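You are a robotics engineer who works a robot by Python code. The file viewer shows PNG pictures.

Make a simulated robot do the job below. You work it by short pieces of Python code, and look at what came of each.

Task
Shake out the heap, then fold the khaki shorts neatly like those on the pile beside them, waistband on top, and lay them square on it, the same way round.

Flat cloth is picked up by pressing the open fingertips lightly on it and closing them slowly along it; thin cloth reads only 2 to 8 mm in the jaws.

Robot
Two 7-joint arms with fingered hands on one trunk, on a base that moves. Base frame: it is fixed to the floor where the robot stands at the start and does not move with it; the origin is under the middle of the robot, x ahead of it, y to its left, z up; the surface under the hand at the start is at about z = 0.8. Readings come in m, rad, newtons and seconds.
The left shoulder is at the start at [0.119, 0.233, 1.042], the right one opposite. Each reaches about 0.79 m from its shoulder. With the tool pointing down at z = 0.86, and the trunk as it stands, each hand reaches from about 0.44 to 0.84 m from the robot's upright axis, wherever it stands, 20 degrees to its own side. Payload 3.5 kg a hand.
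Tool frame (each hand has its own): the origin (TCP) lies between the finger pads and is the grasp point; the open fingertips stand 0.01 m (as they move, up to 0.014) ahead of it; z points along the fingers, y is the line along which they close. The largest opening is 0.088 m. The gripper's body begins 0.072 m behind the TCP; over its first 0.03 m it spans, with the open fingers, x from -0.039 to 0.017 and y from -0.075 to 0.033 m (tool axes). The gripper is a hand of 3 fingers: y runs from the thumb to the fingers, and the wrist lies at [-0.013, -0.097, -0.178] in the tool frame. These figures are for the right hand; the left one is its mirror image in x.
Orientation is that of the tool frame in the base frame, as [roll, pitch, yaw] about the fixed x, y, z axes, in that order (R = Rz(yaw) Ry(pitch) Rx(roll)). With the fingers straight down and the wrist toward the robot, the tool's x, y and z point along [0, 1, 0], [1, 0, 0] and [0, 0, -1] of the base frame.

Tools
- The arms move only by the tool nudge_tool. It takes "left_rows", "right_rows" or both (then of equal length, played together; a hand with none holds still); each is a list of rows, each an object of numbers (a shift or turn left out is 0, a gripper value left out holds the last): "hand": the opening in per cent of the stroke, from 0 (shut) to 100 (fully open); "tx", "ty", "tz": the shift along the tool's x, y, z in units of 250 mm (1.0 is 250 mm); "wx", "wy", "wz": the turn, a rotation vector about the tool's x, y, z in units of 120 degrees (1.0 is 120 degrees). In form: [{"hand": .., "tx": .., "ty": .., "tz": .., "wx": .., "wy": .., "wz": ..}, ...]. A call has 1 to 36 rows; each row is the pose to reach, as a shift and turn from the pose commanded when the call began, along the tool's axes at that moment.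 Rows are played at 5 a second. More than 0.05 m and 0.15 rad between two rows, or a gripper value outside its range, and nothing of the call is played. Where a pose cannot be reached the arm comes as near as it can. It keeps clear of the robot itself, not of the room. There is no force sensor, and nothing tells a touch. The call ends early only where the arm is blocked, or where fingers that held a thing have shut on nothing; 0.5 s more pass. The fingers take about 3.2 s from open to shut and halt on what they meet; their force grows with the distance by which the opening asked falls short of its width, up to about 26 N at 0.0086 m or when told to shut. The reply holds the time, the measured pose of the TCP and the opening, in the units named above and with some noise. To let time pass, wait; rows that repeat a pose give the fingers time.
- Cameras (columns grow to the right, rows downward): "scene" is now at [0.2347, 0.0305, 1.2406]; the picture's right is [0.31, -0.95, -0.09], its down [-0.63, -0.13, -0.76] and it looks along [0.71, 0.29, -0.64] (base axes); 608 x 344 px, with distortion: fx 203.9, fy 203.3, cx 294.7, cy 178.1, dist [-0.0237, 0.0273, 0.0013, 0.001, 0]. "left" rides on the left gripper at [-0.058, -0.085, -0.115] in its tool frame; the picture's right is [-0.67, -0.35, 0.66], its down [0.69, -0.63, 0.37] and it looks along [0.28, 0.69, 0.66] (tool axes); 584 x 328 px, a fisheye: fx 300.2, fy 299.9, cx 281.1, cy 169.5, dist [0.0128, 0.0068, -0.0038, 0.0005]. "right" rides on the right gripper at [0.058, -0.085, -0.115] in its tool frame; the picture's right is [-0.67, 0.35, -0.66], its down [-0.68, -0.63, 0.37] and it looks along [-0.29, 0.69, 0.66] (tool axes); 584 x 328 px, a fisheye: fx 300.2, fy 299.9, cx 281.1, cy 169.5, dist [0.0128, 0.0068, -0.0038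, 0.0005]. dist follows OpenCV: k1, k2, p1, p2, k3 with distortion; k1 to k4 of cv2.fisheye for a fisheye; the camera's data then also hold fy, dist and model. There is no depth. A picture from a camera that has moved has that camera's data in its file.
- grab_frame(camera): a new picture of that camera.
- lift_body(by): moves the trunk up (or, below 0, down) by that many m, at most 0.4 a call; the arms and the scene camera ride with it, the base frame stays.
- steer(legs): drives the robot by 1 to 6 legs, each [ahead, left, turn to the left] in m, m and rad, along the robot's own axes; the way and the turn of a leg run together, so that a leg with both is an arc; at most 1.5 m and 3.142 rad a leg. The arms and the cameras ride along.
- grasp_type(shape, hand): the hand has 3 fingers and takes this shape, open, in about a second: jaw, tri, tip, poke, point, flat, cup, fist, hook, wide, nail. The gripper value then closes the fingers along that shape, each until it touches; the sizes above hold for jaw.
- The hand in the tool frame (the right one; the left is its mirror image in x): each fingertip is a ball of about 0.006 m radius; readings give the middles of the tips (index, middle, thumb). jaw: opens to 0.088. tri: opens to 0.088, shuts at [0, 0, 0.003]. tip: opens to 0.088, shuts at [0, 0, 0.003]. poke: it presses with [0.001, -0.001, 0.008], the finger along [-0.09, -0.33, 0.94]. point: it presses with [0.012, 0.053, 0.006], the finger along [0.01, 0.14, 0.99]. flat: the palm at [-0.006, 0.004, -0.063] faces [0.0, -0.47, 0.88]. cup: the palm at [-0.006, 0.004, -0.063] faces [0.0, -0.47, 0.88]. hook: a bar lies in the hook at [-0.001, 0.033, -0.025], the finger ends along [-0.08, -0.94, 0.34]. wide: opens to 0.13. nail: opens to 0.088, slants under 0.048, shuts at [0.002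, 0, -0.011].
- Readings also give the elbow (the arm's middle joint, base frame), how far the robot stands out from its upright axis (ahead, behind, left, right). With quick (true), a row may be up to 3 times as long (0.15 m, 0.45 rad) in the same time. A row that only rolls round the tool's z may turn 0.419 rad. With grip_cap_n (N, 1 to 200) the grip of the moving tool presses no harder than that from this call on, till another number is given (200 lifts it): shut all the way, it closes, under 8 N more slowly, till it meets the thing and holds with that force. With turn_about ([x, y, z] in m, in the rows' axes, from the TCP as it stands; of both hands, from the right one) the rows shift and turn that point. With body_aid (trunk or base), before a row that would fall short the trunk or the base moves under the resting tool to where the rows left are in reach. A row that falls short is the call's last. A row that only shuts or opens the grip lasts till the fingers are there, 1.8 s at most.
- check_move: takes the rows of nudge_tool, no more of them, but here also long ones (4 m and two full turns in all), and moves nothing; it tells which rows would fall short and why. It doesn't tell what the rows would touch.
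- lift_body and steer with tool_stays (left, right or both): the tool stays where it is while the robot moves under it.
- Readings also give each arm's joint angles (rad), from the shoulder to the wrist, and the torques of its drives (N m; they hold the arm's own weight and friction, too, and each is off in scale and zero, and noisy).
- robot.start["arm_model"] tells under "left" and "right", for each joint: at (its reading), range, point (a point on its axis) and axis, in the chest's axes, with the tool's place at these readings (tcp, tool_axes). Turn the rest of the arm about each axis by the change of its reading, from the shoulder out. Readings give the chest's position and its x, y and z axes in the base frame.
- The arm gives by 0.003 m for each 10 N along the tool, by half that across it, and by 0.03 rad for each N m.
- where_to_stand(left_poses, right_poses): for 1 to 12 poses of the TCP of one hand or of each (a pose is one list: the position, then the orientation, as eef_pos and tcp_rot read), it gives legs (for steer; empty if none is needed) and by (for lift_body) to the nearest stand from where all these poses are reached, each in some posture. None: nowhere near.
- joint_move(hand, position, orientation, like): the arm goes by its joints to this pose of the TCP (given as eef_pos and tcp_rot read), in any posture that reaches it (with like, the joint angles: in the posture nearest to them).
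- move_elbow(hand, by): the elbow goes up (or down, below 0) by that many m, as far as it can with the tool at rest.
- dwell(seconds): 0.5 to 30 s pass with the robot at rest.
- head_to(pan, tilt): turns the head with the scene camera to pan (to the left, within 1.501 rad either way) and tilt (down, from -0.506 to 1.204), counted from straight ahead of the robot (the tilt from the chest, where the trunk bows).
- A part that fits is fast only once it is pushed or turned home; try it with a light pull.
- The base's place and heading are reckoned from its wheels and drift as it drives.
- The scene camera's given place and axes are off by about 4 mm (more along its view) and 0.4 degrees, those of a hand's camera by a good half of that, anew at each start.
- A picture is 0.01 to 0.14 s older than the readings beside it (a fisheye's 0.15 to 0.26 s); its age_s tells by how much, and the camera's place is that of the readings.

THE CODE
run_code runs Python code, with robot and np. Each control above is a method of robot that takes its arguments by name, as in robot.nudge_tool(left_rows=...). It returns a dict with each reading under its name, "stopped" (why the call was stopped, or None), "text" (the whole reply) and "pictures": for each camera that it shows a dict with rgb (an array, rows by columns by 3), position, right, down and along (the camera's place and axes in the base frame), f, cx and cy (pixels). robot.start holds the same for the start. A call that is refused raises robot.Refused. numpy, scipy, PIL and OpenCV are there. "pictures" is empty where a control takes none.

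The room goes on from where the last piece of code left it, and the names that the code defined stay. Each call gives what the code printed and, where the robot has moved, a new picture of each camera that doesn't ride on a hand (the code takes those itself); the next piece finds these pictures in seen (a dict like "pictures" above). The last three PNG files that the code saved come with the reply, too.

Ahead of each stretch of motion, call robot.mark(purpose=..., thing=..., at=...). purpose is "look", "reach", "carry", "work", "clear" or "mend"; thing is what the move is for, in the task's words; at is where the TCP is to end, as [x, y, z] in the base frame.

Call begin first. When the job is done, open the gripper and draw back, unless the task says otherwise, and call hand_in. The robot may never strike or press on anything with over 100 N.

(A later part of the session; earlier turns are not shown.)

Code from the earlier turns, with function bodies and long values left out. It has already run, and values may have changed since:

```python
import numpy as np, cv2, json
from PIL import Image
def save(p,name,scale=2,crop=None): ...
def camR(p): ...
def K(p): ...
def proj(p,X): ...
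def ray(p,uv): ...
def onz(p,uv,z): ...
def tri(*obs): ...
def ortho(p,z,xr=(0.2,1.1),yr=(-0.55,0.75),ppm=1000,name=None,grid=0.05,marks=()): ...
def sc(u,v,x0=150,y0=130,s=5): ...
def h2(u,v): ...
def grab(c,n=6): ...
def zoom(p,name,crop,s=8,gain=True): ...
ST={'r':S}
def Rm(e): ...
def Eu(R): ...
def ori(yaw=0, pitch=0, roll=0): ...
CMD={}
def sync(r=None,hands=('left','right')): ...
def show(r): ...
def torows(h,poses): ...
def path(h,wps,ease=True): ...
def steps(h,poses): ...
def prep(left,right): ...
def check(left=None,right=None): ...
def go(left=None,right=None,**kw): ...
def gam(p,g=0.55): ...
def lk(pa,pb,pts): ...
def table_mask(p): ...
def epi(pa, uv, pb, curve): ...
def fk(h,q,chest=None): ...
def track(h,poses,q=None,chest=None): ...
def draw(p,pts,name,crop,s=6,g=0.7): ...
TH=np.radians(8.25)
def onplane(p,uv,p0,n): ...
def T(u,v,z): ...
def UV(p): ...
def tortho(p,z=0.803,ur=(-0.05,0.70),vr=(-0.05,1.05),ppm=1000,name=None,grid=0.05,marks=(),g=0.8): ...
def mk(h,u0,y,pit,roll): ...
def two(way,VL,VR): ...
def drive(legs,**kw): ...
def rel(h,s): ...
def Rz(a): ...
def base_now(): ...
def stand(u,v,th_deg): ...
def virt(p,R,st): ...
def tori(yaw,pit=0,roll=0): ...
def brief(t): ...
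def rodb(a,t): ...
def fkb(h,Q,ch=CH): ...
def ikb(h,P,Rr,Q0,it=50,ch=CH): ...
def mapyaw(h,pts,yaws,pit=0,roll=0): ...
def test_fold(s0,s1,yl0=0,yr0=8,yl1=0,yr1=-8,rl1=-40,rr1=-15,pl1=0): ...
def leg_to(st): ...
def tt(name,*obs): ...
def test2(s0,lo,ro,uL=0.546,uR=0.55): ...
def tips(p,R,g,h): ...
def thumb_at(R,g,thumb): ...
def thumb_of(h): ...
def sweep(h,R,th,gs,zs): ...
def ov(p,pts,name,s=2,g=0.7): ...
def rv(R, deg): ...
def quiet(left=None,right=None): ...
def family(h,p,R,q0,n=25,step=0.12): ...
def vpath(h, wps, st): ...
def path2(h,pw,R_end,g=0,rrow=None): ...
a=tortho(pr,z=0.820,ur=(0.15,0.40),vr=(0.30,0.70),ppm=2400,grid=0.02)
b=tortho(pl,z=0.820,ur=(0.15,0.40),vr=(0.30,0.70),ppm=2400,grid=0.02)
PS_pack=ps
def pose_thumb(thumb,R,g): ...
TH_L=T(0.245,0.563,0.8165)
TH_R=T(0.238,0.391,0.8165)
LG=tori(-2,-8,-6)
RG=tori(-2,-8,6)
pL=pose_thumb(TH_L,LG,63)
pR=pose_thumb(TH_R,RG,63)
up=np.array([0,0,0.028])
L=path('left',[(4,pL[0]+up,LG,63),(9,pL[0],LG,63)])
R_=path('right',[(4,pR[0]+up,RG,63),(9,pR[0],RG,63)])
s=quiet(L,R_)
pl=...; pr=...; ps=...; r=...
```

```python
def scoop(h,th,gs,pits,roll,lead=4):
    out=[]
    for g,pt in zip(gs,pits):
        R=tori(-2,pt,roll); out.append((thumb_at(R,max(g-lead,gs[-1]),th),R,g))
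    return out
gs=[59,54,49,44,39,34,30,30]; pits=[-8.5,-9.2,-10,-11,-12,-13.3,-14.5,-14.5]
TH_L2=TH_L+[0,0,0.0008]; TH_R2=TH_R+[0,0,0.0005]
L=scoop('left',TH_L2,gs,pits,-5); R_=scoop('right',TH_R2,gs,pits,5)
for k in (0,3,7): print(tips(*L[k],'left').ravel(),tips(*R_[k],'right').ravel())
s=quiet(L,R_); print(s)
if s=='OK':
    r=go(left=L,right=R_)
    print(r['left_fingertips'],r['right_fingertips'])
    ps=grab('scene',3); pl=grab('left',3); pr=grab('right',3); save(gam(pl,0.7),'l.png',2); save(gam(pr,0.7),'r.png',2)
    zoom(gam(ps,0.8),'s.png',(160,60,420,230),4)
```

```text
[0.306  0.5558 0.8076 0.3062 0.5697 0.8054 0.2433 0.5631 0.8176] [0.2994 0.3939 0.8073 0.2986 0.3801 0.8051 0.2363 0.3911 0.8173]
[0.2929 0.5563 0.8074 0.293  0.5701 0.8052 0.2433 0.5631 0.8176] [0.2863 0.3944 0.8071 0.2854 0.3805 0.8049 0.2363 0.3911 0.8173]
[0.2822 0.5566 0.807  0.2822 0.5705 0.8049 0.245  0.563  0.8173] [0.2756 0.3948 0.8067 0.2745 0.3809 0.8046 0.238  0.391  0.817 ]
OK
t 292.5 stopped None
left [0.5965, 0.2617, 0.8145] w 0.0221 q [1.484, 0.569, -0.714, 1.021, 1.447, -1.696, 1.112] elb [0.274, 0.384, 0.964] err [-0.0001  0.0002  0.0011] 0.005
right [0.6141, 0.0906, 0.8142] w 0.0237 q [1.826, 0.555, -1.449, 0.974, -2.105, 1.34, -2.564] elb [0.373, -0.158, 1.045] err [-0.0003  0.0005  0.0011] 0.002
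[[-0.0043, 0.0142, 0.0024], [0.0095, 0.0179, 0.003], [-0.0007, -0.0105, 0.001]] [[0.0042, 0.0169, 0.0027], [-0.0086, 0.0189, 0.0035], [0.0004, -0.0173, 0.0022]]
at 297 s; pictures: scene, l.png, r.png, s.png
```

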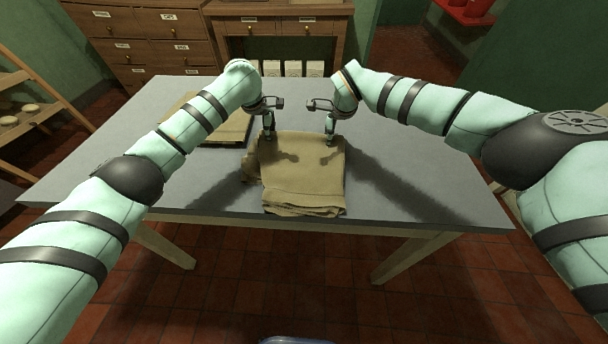

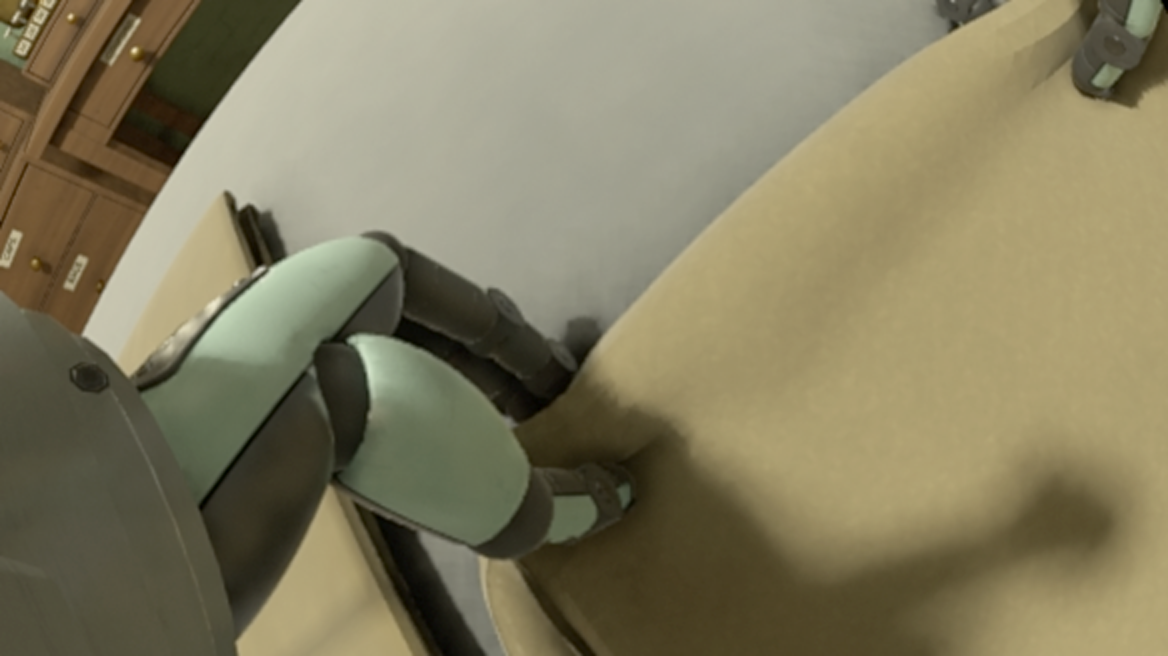

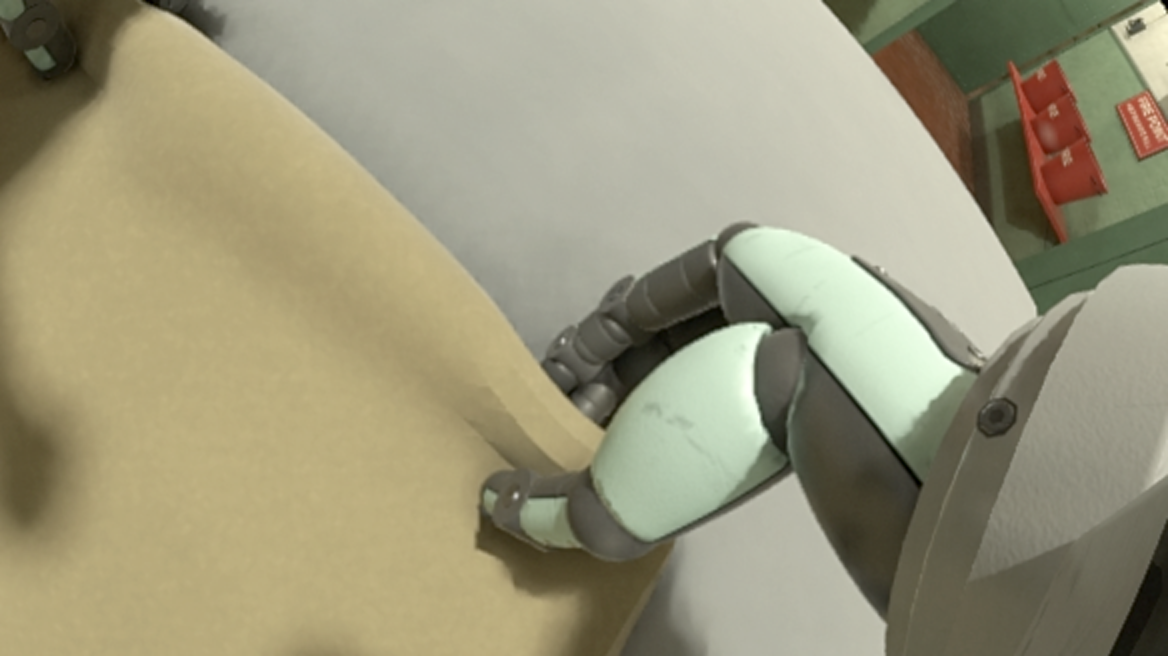

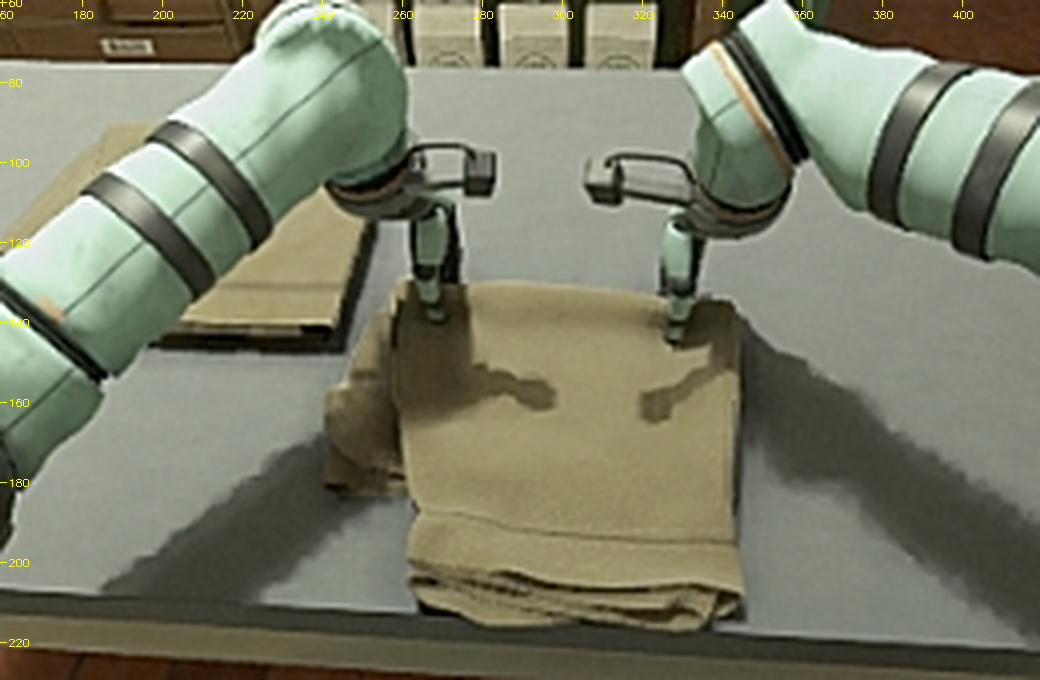

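```python
def fin(h,th,roll,cs,gs):
    R=tori(-2,-14.5,roll)
    return [(thumb_at(R,c,th),R,g) for c,g in zip(cs,gs)]
gs=[24,18,12,6,0,0,0]
L=fin('left',TH_L2+T(0.004,0,0)-T(0,0,0),-5,[26,20,15,11,10,10,10],gs); R_=fin('right',TH_R2,5,[23,17,12,10,10,10,10],gs)
for lst in (L,R_):
    for k,(p,R,g) in enumerate(lst): p[2]=0.8130+0.0001*k
print(tips(L[-1][0],L[-1][1],10,'left').ravel())
s=quiet(L,R_); print(s)
if s=='OK':
    r=go(left=L,right=R_)
    print(r['left_fingertips'],r['right_fingertips'])
    ps=grab('scene',3); pl=grab('left',3); pr=grab('right',3); save(gam(pl,0.7),'l.png',2); save(gam(pr,0.7),'r.png',2)
    zoom(gam(ps,0.8),'s.png',(160,60,420,230),4)
    print({h:(UV(CMD[h][0]),CMD[h][0][2],CMD[h][2]) for h in CMD})
```

```text
[0.2696 0.5572 0.8094 0.2695 0.5711 0.8072 0.249  0.563  0.8153]
OK
t 299.8 stopped None
left [0.5926, 0.2613, 0.8163] w 0.0133 q [1.475, 0.579, -0.712, 1.052, 1.456, -1.709, 1.131] elb [0.272, 0.387, 0.963] err [0.0003 0.0001 0.0027] 0.005
right [0.6057, 0.0898, 0.8146] w 0.0127 q [1.826, 0.581, -1.452, 1.038, -2.117, 1.344, -2.524] elb [0.374, -0.166, 1.047] err [-0.0004  0.0006  0.001 ] 0.003
[[-0.0055, 0.0094, 0.0027], [0.0097, 0.0121, 0.0011], [-0.0004, -0.0065, 0.0001]] [[0.0041, 0.0112, 0.0034], [-0.0091, 0.0119, 0.0028], [0.0012, -0.0068, 0.0005]]
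{'left': (array([0.25970194, 0.56271349]), np.float64(0.8136), 0), 'right': (array([0.24869586, 0.39053928]), np.float64(0.8136), 0)}
at 305 s; pictures: scene, l.png, r.png, s.png
```

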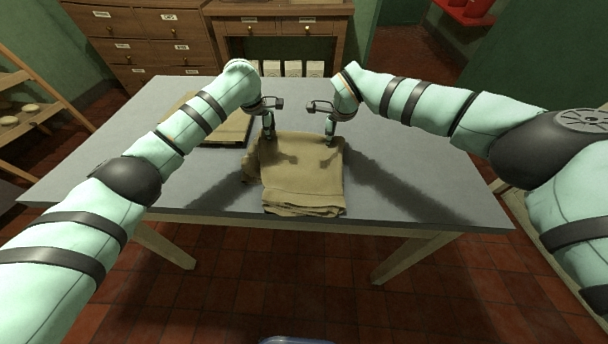

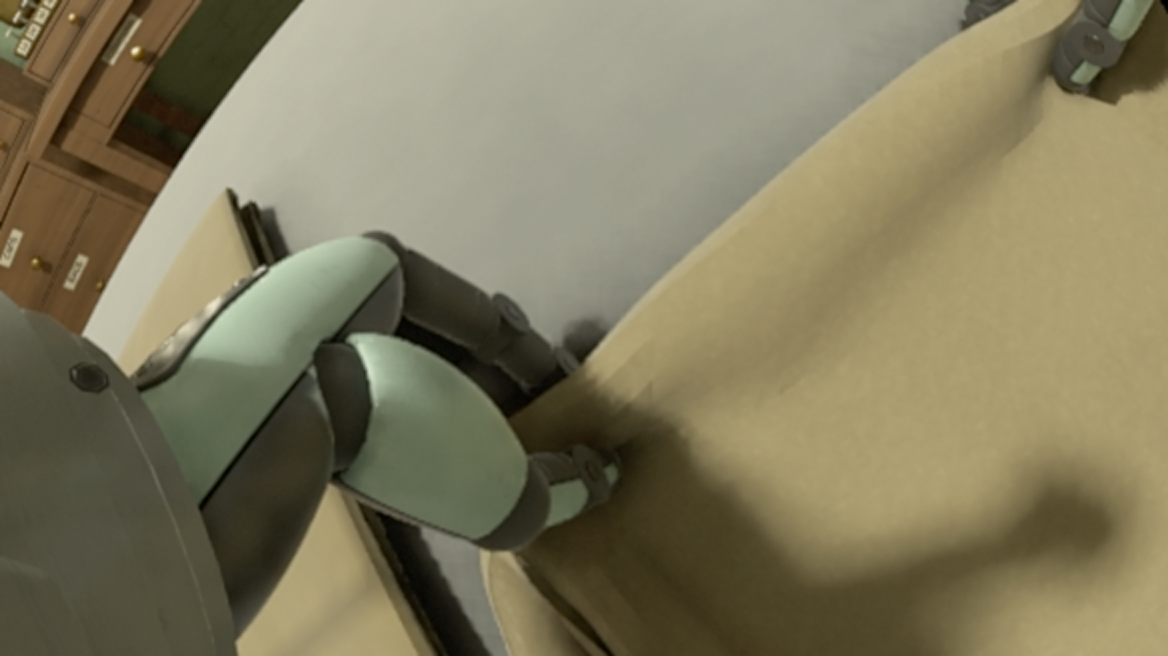

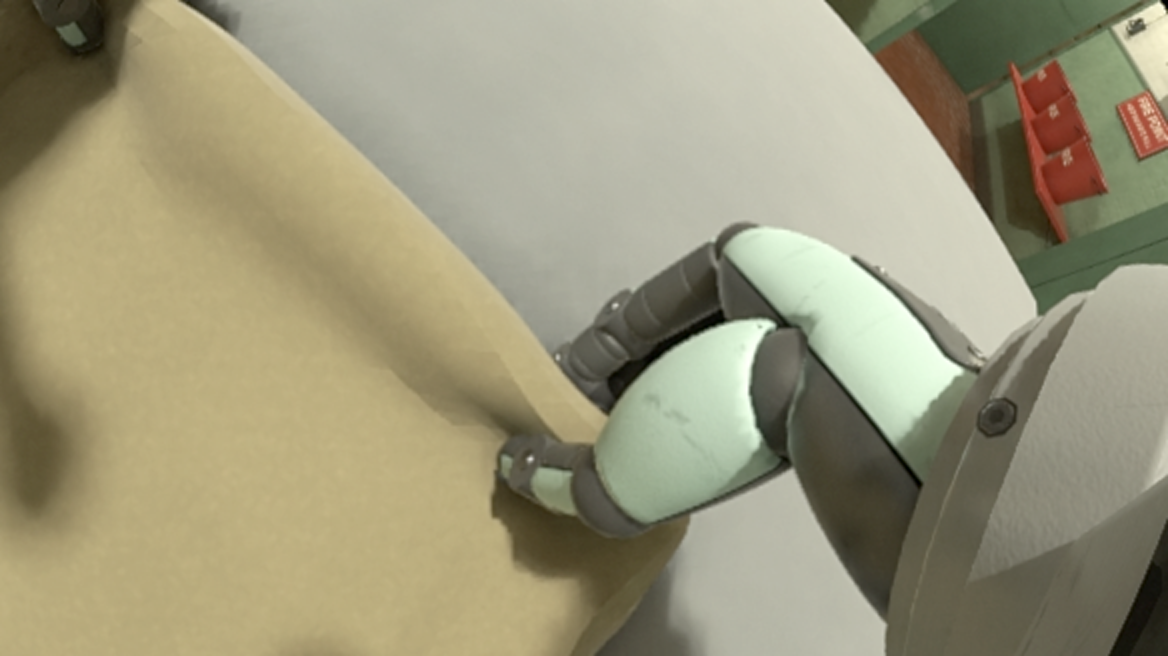

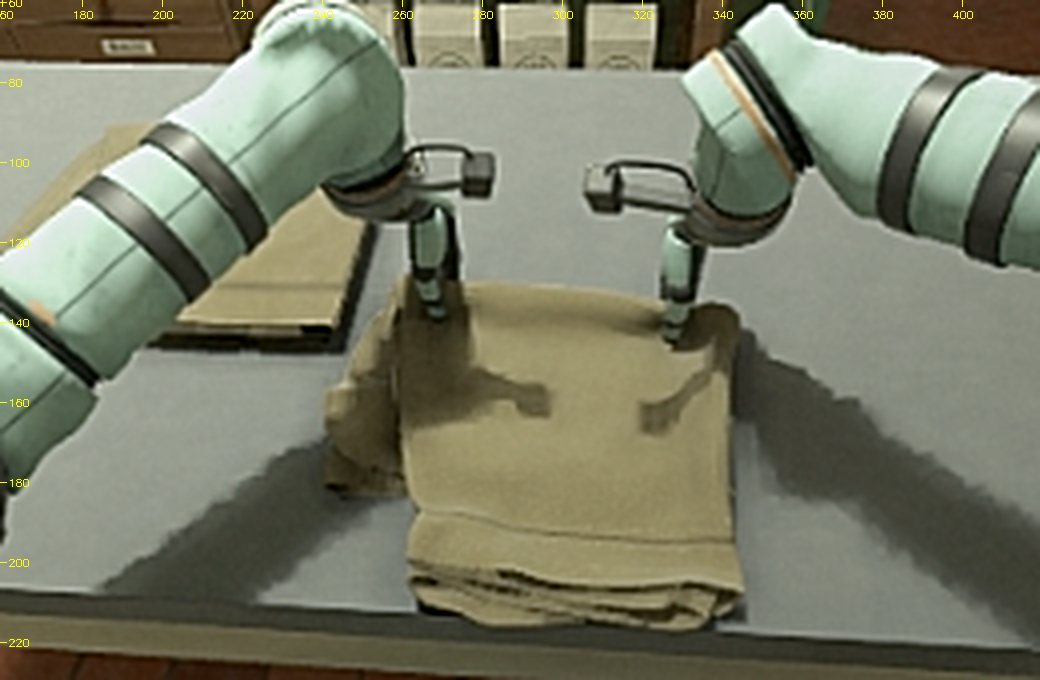

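```python
robot.mark(purpose='carry',thing='folded khaki shorts',at=[float(x) for x in T(0.455,0.865,0.845)])
L=path2('left',[(4,T(0.255,0.563,0.86)),(10,T(0.215,0.563,0.95))],tori(-1,-12,-5))
R_=path2('right',[(4,T(0.245,0.390,0.86)),(10,T(0.208,0.390,0.953))],tori(-1,-12,5))
s=quiet(L+[(T(0.13,0.563,1.06),tori(0,-8,-5),0),(T(0.06,0.563,1.11),tori(0,-5,-5),0)],R_+[(T(0.13,0.39,1.06),tori(0,-8,5),0),(T(0.06,0.39,1.11),tori(0,-5,5),0)]); print(s)
if s=='OK':
    r=go(left=L,right=R_)
    print(r['left_fingertips'],r['right_fingertips'])
    ps=grab('scene',3); pl=grab('left',3); pr=grab('right',3); save(gam(pl,0.7),'l.png',2); save(gam(pr,0.7),'r.png',2)
    zoom(gam(ps,0.8),'s.png',(160,50,420,230),4)
```

```text
OK
t 307.2 stopped None
left [0.5474, 0.2552, 0.9501] w 0.0088 q [1.614, 0.749, -0.689, 1.361, 1.768, -2.07, 1.491] elb [0.266, 0.421, 1.023] err [-0.0006  0.0002  0.0001] 0.001
right [0.5655, 0.0829, 0.953] w 0.0091 q [2.046, 0.764, -1.41, 1.311, -2.105, 1.576, -2.522] elb [0.362, -0.202, 1.129] err [-0.0004  0.0001  0.    ] 0.004
[[-0.0048, 0.0093, 0.003], [0.0092, 0.0115, 0.0023], [-0.0004, -0.006, 0.0017]] [[0.0044, 0.0107, 0.0028], [-0.0083, 0.01, 0.0016], [0.0008, -0.0075, 0.0004]]
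at 307 s; pictures: scene, l.png, r.png, s.png
```

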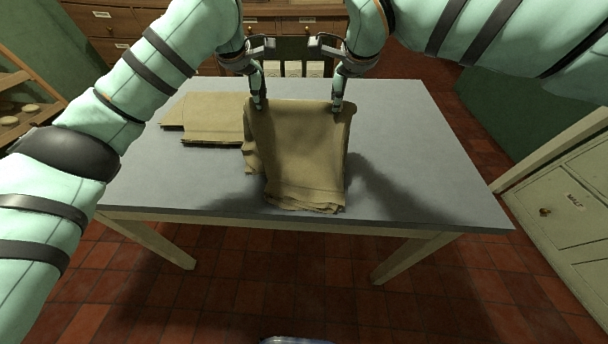

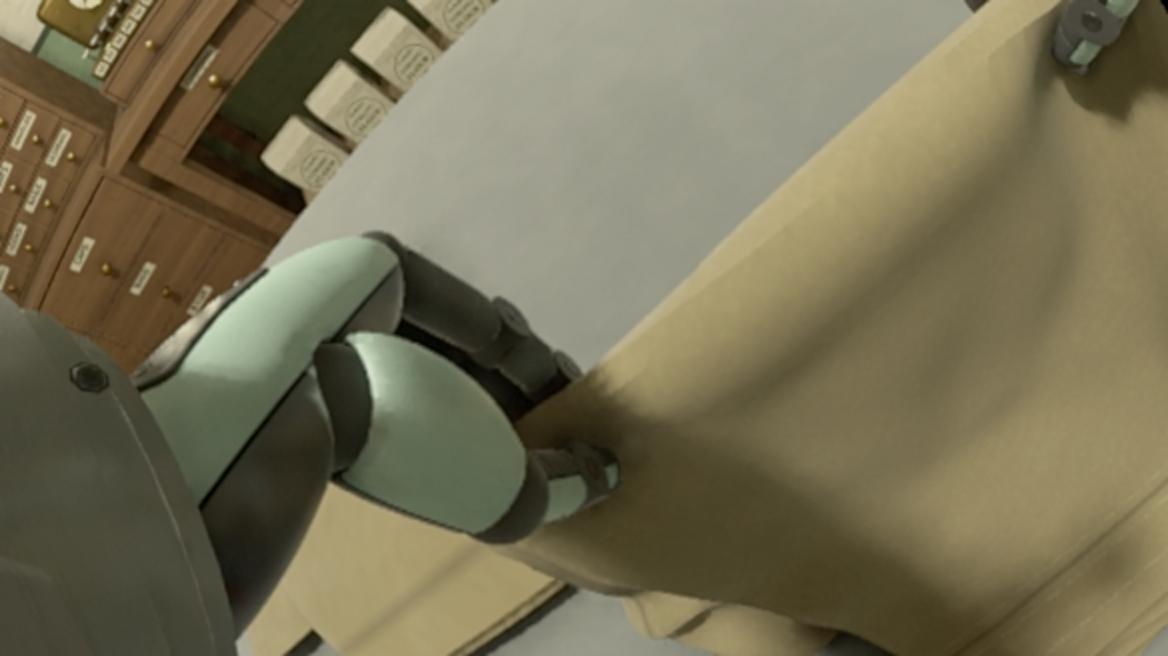

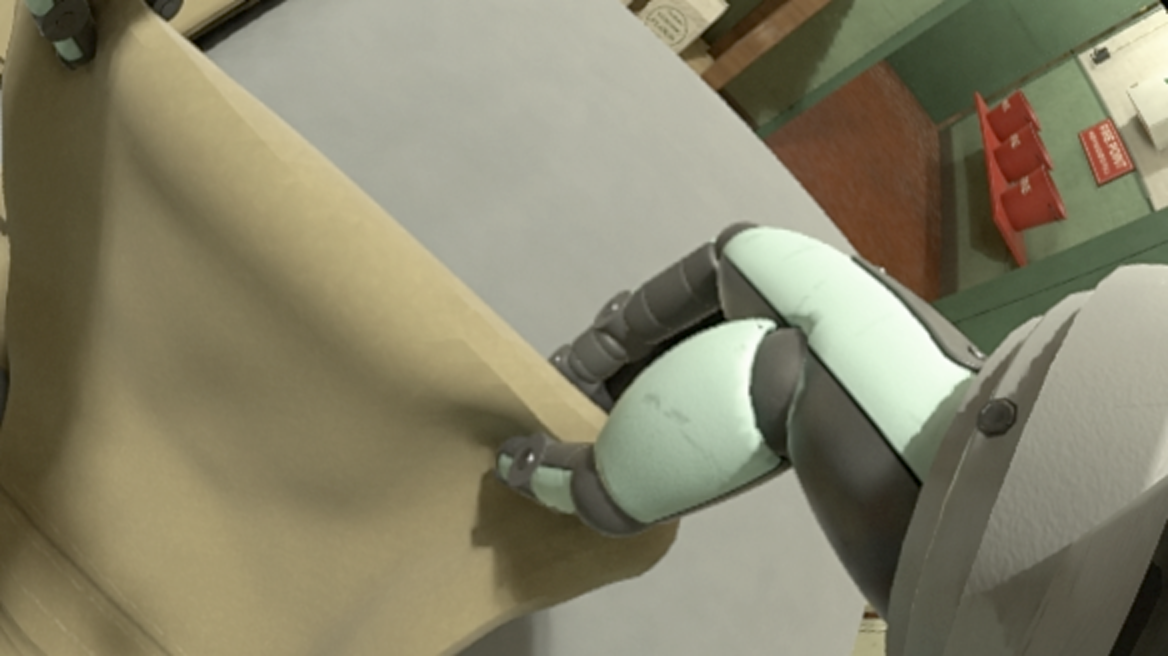

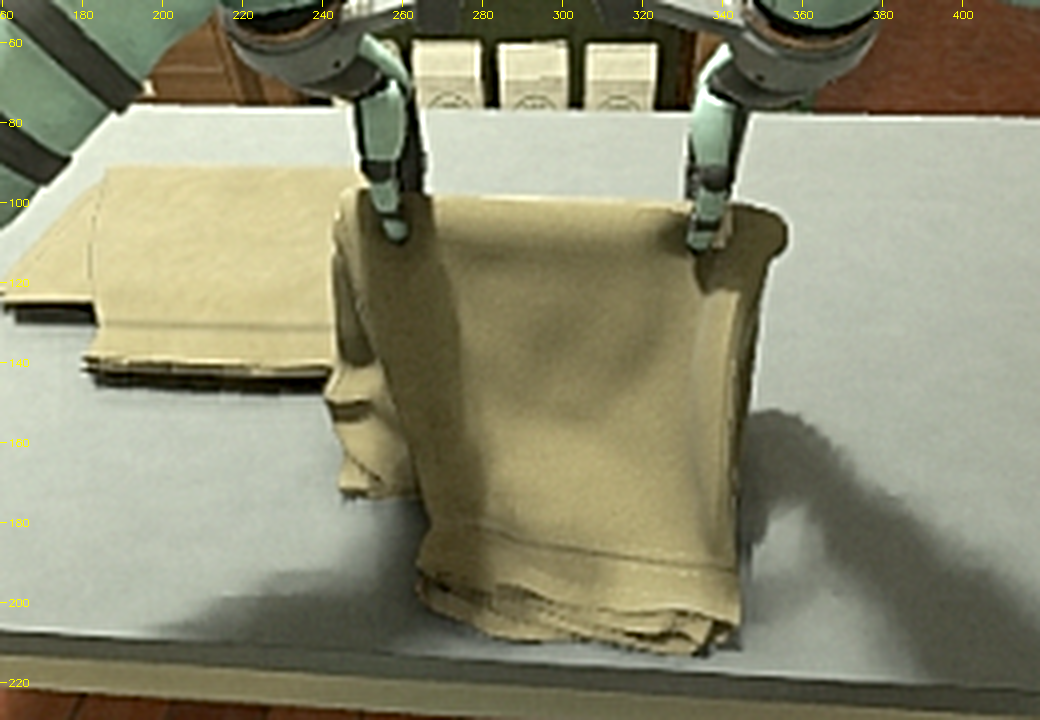

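```python
zoom(gam(ps,0.7),'z0.png',(230,90,290,185),10)
L=path2('left',[(5,T(0.165,0.563,1.03)),(11,T(0.075,0.563,1.105))],tori(0,-6,-5))
R_=path2('right',[(5,T(0.162,0.390,1.032)),(11,T(0.075,0.390,1.106))],tori(0,-6,5))
s=quiet(L,R_); print(s)
if s=='OK':
    r=go(left=L,right=R_)
    print(r['left_fingertips'],r['right_fingertips'])
    ps=grab('scene',3); pl=grab('left',3); pr=grab('right',3)
    save(gam(ps,0.7),'s.png',2); save(gam(pl,0.7),'l.png',2)
```

```text
OK
t 310.1 stopped None
left [0.4088, 0.2355, 1.1046] w 0.0088 q [1.981, 1.091, -0.813, 1.817, 2.358, -2.302, 2.026] elb [0.211, 0.47, 1.144] err [-0.0006  0.0006 -0.0004] 0.001
right [0.4332, 0.0637, 1.105] w 0.0091 q [2.372, 0.988, -1.318, 1.726, -2.066, 1.892, -2.412] elb [0.309, -0.251, 1.221] err [-0.0011 -0.     -0.001 ] 0.004
[[-0.0048, 0.0093, 0.003], [0.0092, 0.0115, 0.0023], [-0.0004, -0.006, 0.0017]] [[0.0037, 0.0082, 0.0028], [-0.0083, 0.01, 0.0016], [0.0008, -0.0075, 0.0004]]
at 313 s; pictures: scene, z0.png, s.png, l.png
```

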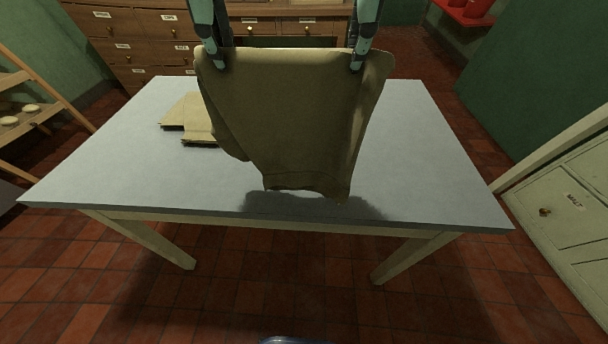

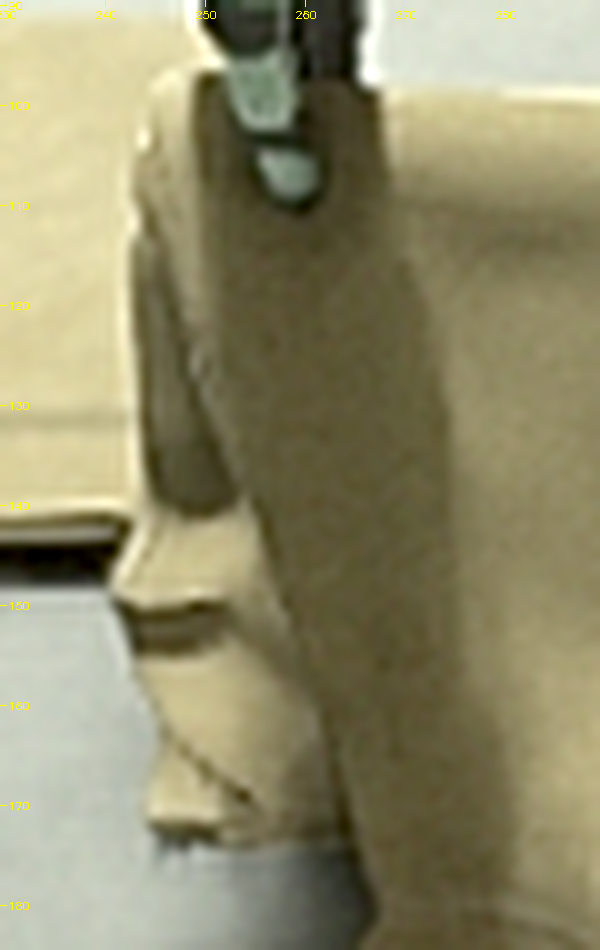

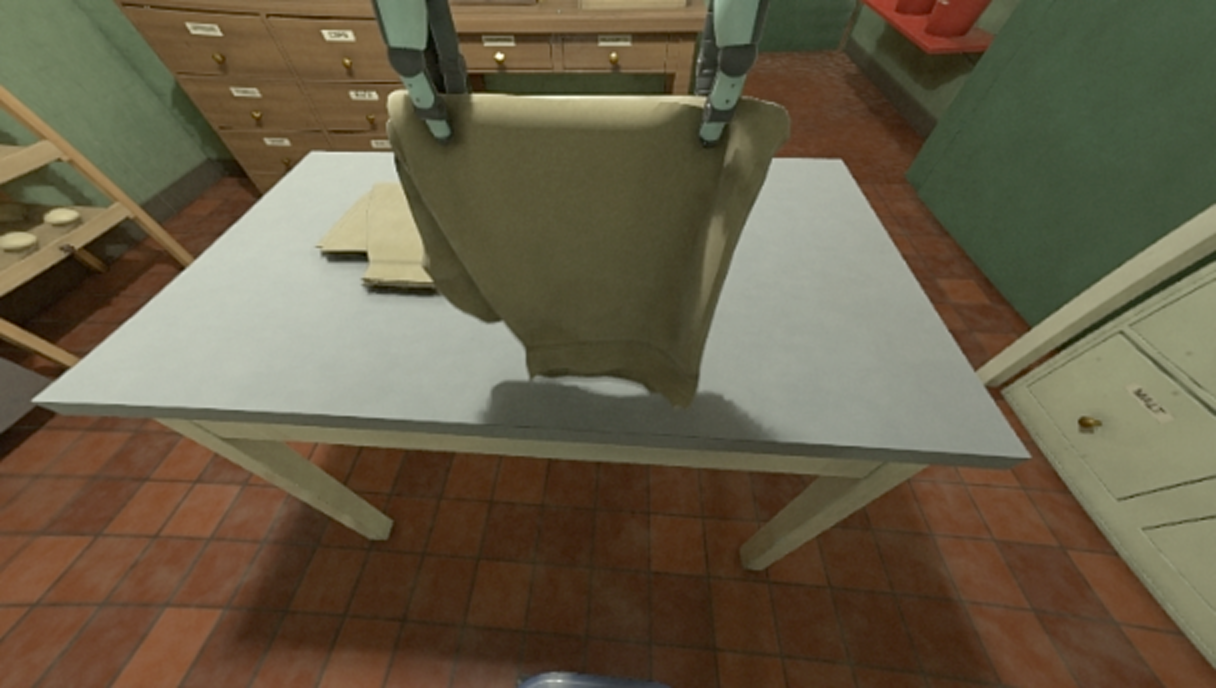

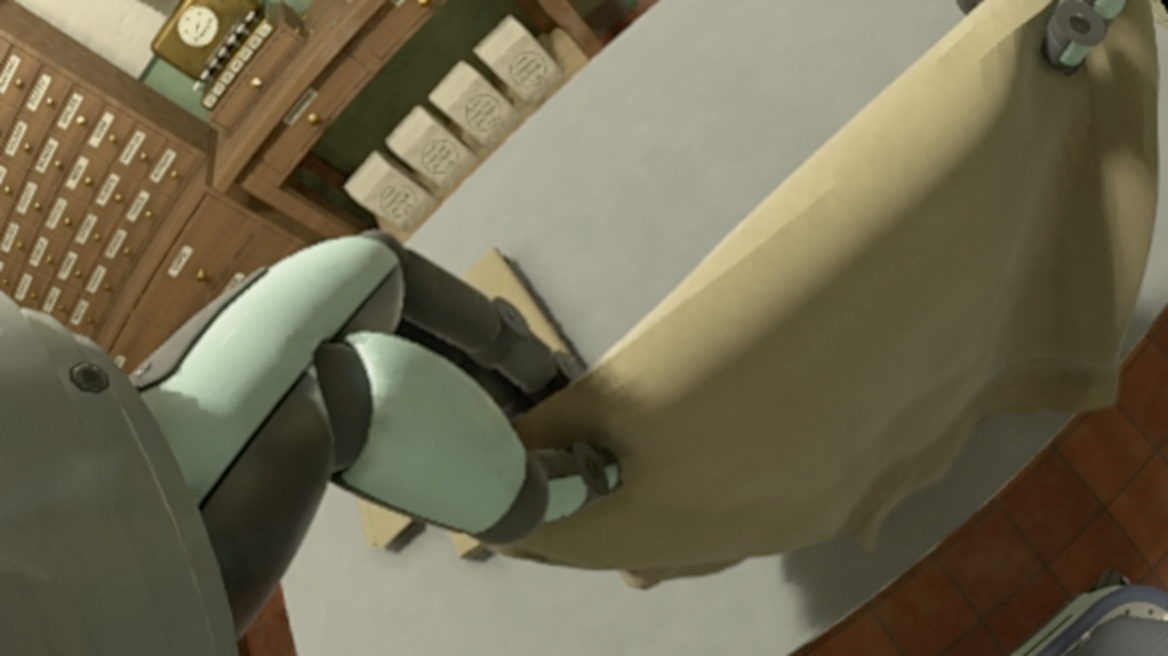

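```python
save(gam(pr,0.6),'r.png',2)
zoom(gam(ps,0.5),'z0.png',(180,30,420,230),4)
tt('waist L',(ps,h2(531,379)),(pl,h2(876,552)))
tt('waist R',(ps,h2(690,405)),(pl,h2(1113,405)))
for ub in (-0.29,-0.275,-0.26):
    st=stand(ub,0.745,0.5)
    def V(u,v,z,R): 
        p,Rr=virt(T(u,v,z),R,st); return (p,Rr,0)
    La=[V(0.19,0.865,1.07,tori(0,-6,-5)),V(0.30,0.865,0.99,tori(0,-10,-5)),V(0.46,0.865,0.85,tori(0,-20,-5)),V(0.50,0.865,0.85,tori(0,-20,-5))]
    Ra=[V(0.19,0.692,1.07,tori(0,-6,5)),V(0.30,0.692,0.99,tori(0,-10,5)),V(0.46,0.692,0.85,tori(0,-20,5)),V(0.50,0.692,0.85,tori(0,-20,5))]
    print(ub,quiet(La,Ra))
```

```text
waist L [0.033 0.533] 0.8591 [0.1, 0.2]
waist R [0.001 0.371] 0.8746 [1.6, 2.8]
-0.29 left hand would fall short: row 3, 4 (row 3: the arm is stretched; short by 0.017 m and 0.017 rad; no clear posture reaches the last pose from here; i | right hand would fall short: row 3, 4 (row 3: joint 7 at its end (1 is at the shoulder); short by 0.033 m and 0.035 rad; no clear posture reaches the 
-0.275 left hand would fall short: row 4 (row 4: the arm is stretched; short by 0.041 m and 0.0 rad; the last pose is in reach with the trunk moved by -0.1 m | right hand would fall short: row 3, 4 (row 3: joint 7 at its end (1 is at the shoulder); short by 0.017 m and 0.017 rad; no clear posture reaches the 
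-0.26 left hand would fall short: row 4 (row 4: the arm is stretched; short by 0.026 m and 0.0 rad; the last pose is in reach with the trunk moved by -0.1 m | right hand would fall short: row 4 (row 4: joint 7 at its end (1 is at the shoulder); short by 0.04 m and 0.0 rad; the last pose is in reach with the
at 313 s; pictures: scene, r.png, z0.png
```

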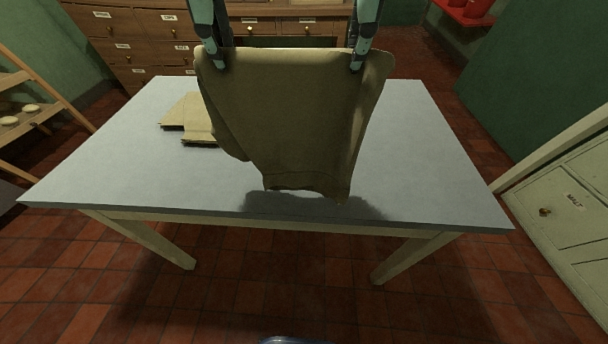

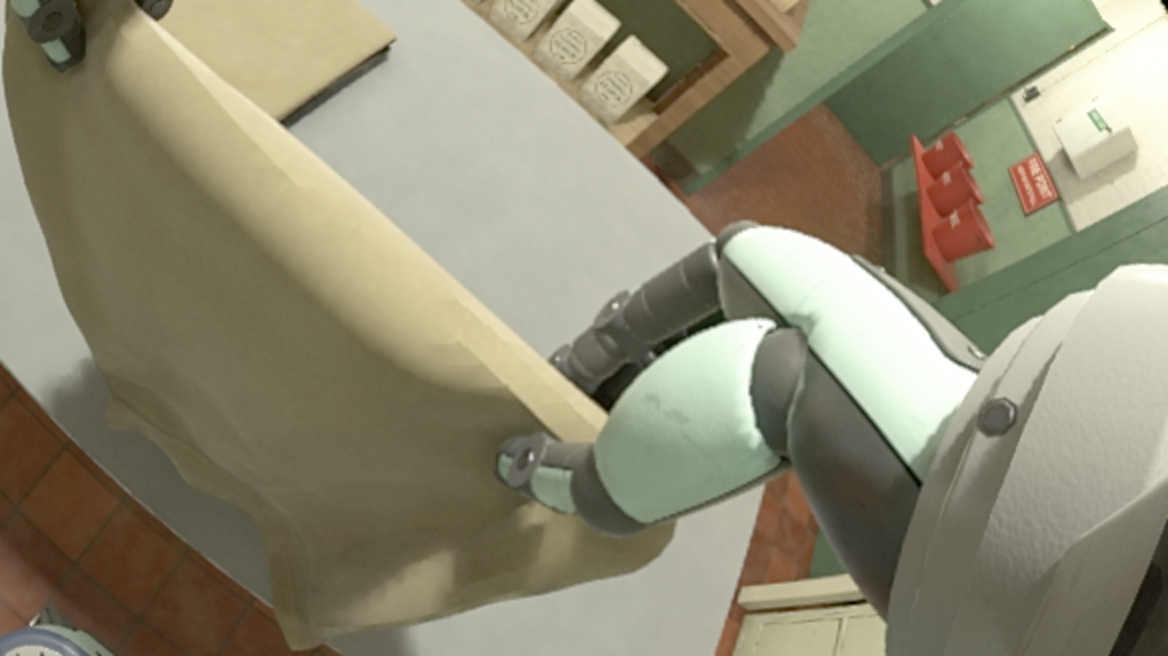

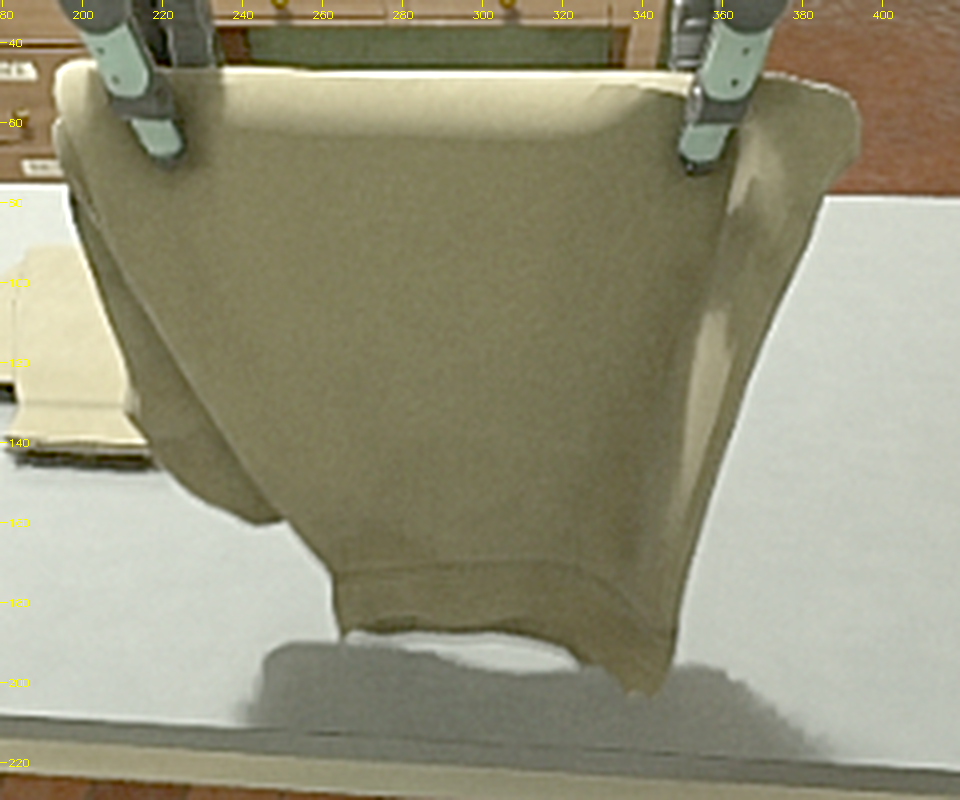

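```python
for vb,hd in ((0.735,0.5),(0.70,0.5),(0.77,0.5)):
  for pt in (-14,):
    st=stand(-0.235,vb,hd)
    def V(u,v,z,R): 
        p,Rr=virt(T(u,v,z),R,st); return (p,Rr,0)
    wp=[(0.205,1.10,-4),(0.205,1.05,-4),(0.25,1.0,-8),(0.33,0.975,-12),(0.40,0.93,pt),(0.452,0.84,pt),(0.495,0.845,pt),(0.495,0.90,pt+6)]
    La=[V(u,0.864,z,tori(1,p,-5)) for u,z,p in wp]; Ra=[V(u,0.691,z,tori(1,p,5)) for u,z,p in wp]
    print(vb,pt,quiet(La,Ra))
```

```text
0.735 -14 OK
0.7 -14 OK
0.77 -14 OK
at 313 s; pictures: scene
```

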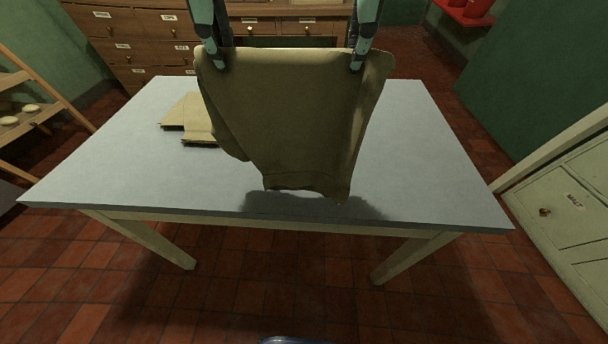

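```python
tt('pile FR',(pl,h2(497,250)),(pr,h2(395,41)),(PS_pack,(257.5,92)))
for nm,uv in [('NL',(33,402)),('FL',(310,152)),('FR',(842,159)),('NR',(1029,457))]: print('table',nm,UV(onz(ps,h2(*uv),0.80)).round(3))
for nm,uv in [('NR',(243.5,141.5)),('NL',(182,139)),('FL',(186,91.5)),('hemcorner',(160.5,124.5))]: print('pile',nm,UV(onz(PS_pack,uv,0.825)).round(3))
L=path('left',[(6,T(0.003,0.563,1.105),tori(0,-4,-5),0)]); R_=path('right',[(6,T(0.003,0.390,1.106),tori(0,-4,5),0)])
s=quiet(L,R_); print(s)
if s=='OK':
    r=go(left=L,right=R_)
    st=stand(-0.237,0.735,0.5); leg=leg_to(st); print(leg)
    r=drive([leg])
    print({h:(UV(CMD[h][0]),CMD[h][0][2],CMD[h][2]) for h in CMD}); print(UV(base_now()[0]),np.degrees(base_now()[1]-TH))
    ps=grab('scene',4); pl=grab('left',4); pr=grab('right',4)
    save(gam(ps,0.7),'s.png',2); save(gam(pl,0.7),'l.png',2); save(gam(pr,0.7),'r.png',2)
```

```text
pile FR [0.504 0.651] 0.813 [1.0, 1.6, 0.4]
table NL [-1.000e-03  1.141e+00]
table FL [0.647 1.15 ]
table FR [0.66  0.007]
table NR [0.011 0.002]
pile NR [0.216 0.633]
pile NL [0.216 0.82 ]
pile FL [0.478 0.92 ]
pile hemcorner [0.279 0.919]
OK
t 314.6 stopped None
left [0.3377, 0.2247, 1.1046] w 0.0088 q [2.065, 1.218, -0.831, 2.08, 2.489, -2.269, 2.208] elb [0.178, 0.49, 1.166] err [-0.0005  0.0001 -0.0004] 0.002
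right [0.3616, 0.0534, 1.1057] w 0.0091 q [2.426, 1.054, -1.251, 1.983, -2.046, 1.957, -2.236] elb [0.294, -0.269, 1.234] err [-0.0014  0.     -0.0003] 0.005
[0.2068, 0.2996, -0.0003]
t 317.8 stopped None
left [0.4943, 0.5577, 1.1049] w 0.0088 q [2.066, 1.22, -0.833, 2.082, 2.492, -2.269, 2.21] elb [0.333, 0.8219, 1.167] err [0. 0. 0.] 0.0
right [0.5205, 0.3864, 1.1058] w 0.0091 q [2.431, 1.052, -1.255, 1.983, -2.046, 1.96, -2.239] elb [0.455, 0.064, 1.235] err [0. 0. 0.] 0.0
[0.0729, 0.3567, 0.162] [0.49, 0.26, 0.49, 0.41]
{'left': (array([0.20529858, 0.87024702]), np.float64(1.1049), np.float64(0.0)), 'right': (array([0.20664716, 0.69696023]), np.float64(1.1058), np.float64(0.0))}
[-0.24058253  0.73179488] 1.031916281119336
at 319 s; pictures: scene, s.png, l.png, r.png
```

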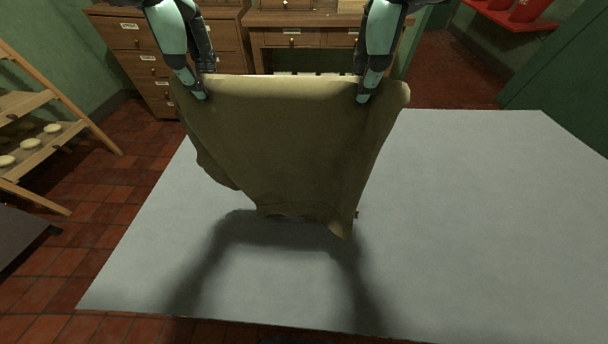

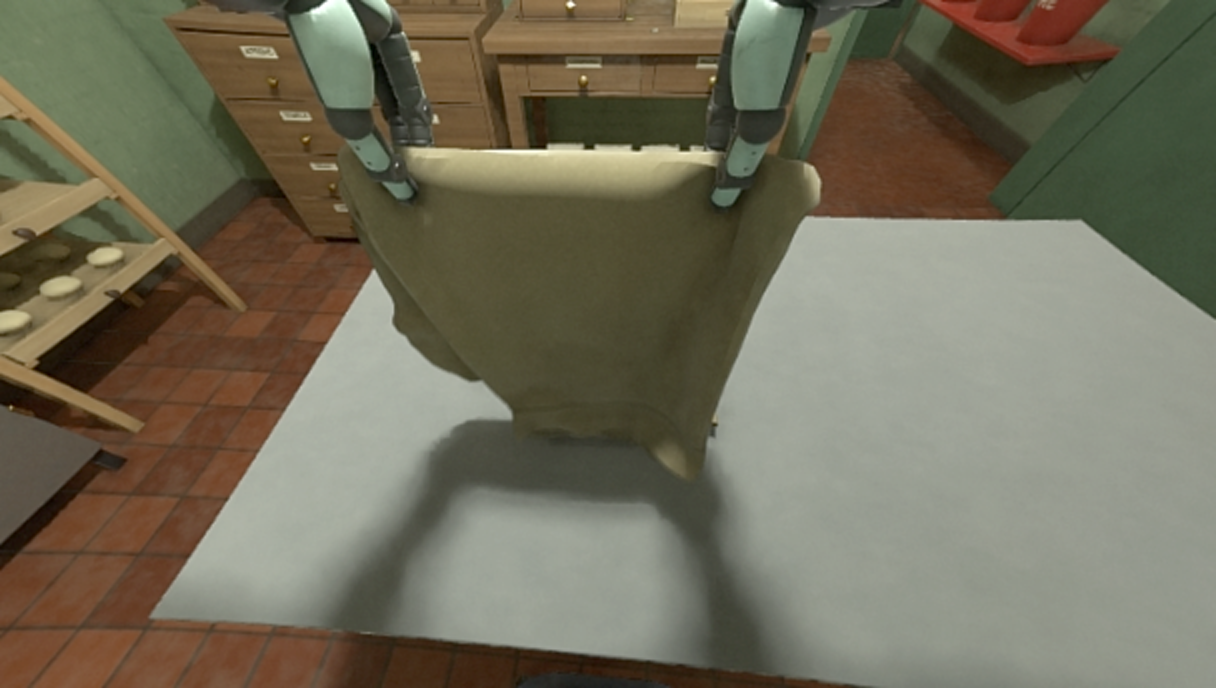

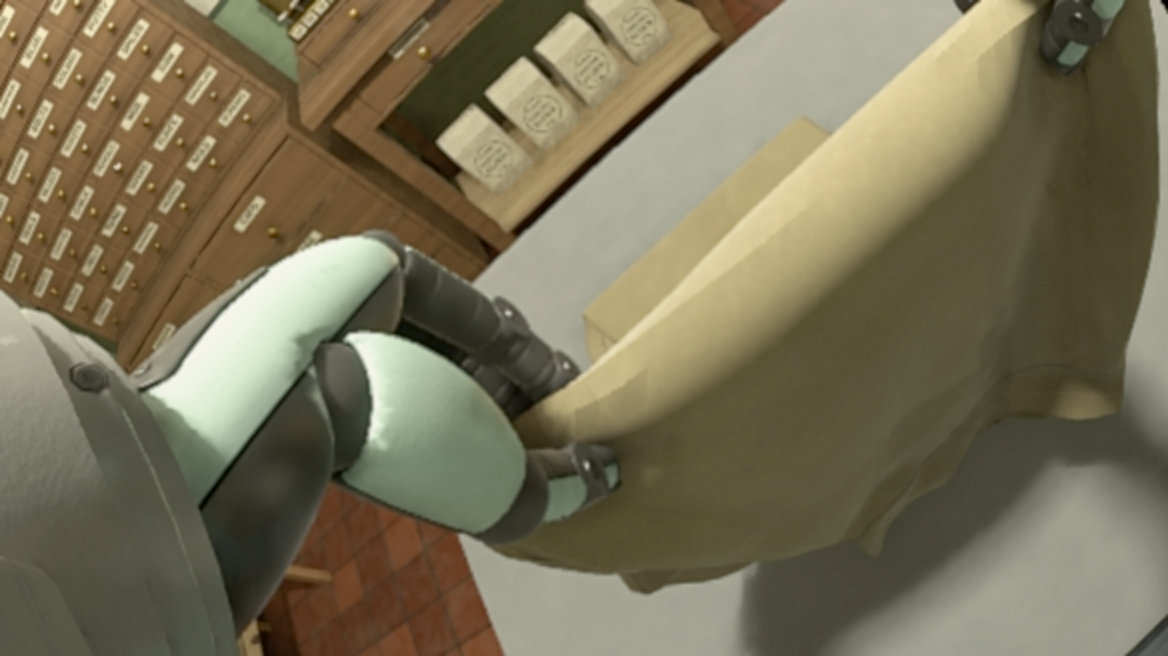

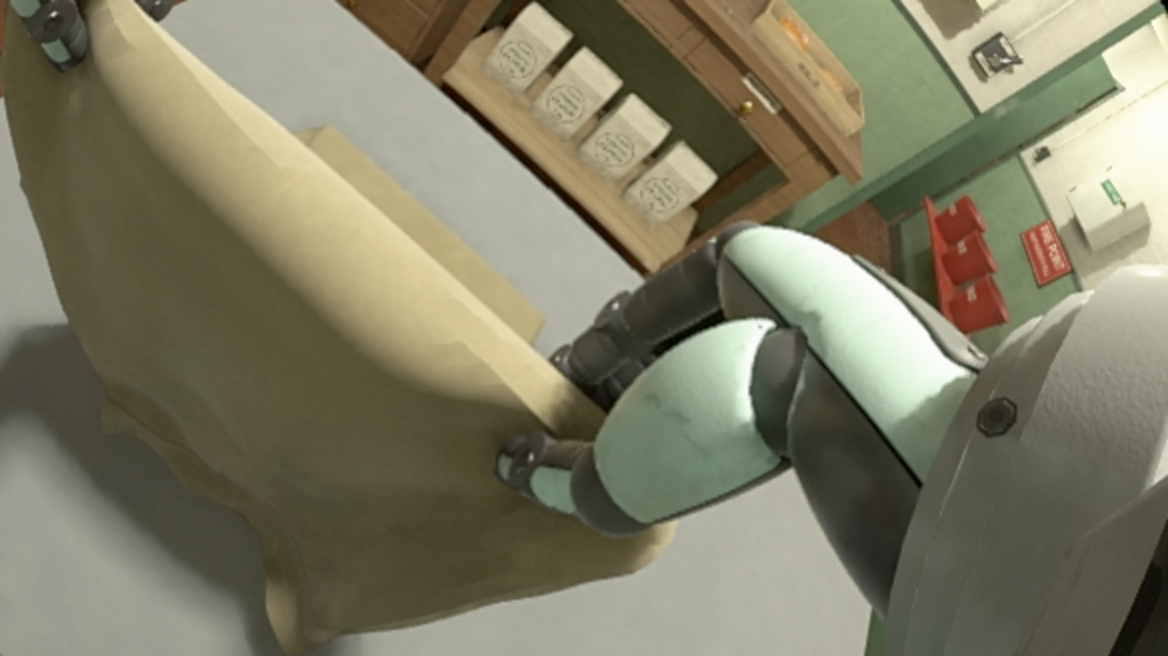

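```python
for nm,a,b in [('FR',(803,116),(544,319)),('FL',(583,314),(330,126))]:
    print(nm,UV(onz(pl,h2(*a),0.825)).round(3),UV(onz(pr,h2(*b),0.825)).round(3))
print('NR',UV(onz(ps,h2(717,423),0.825)).round(3))
for nm,uv in [('NL',(151,618)),('FR',(1081,220))]: print('table',nm,UV(onz(ps,h2(*uv),0.80)).round(3))
tt('waist L',(ps,h2(519,440)),(pl,h2(876,557)),(pr,h2(105,430)))
tt('waist R',(ps,h2(695,478)),(pl,h2(1117,413)))
tt('dogear bump',(ps,h2(394,322)),(pl,h2(640,592)),(pr,h2(20,182)))
tortho(ps,z=0.80,ur=(-0.05,0.7),vr=(0.0,1.2),ppm=900,name='o1.png')
```

```text
FR [0.495 0.648] [0.492 0.647]
FL [0.492 0.922] [0.49  0.913]
NR [0.218 0.637]
table NL [-1.000e-03  1.143e+00]
table FR [0.663 0.011]
waist L [0.172 0.843] 0.844 [0.1, 0.3, 0.2]
waist R [0.138 0.674] 0.8609 [1.8, 2.8]
dogear bump [0.204 0.93 ] 0.9777 [1.6, 0.9, 3.1]
at 319 s; pictures: o1.png
```

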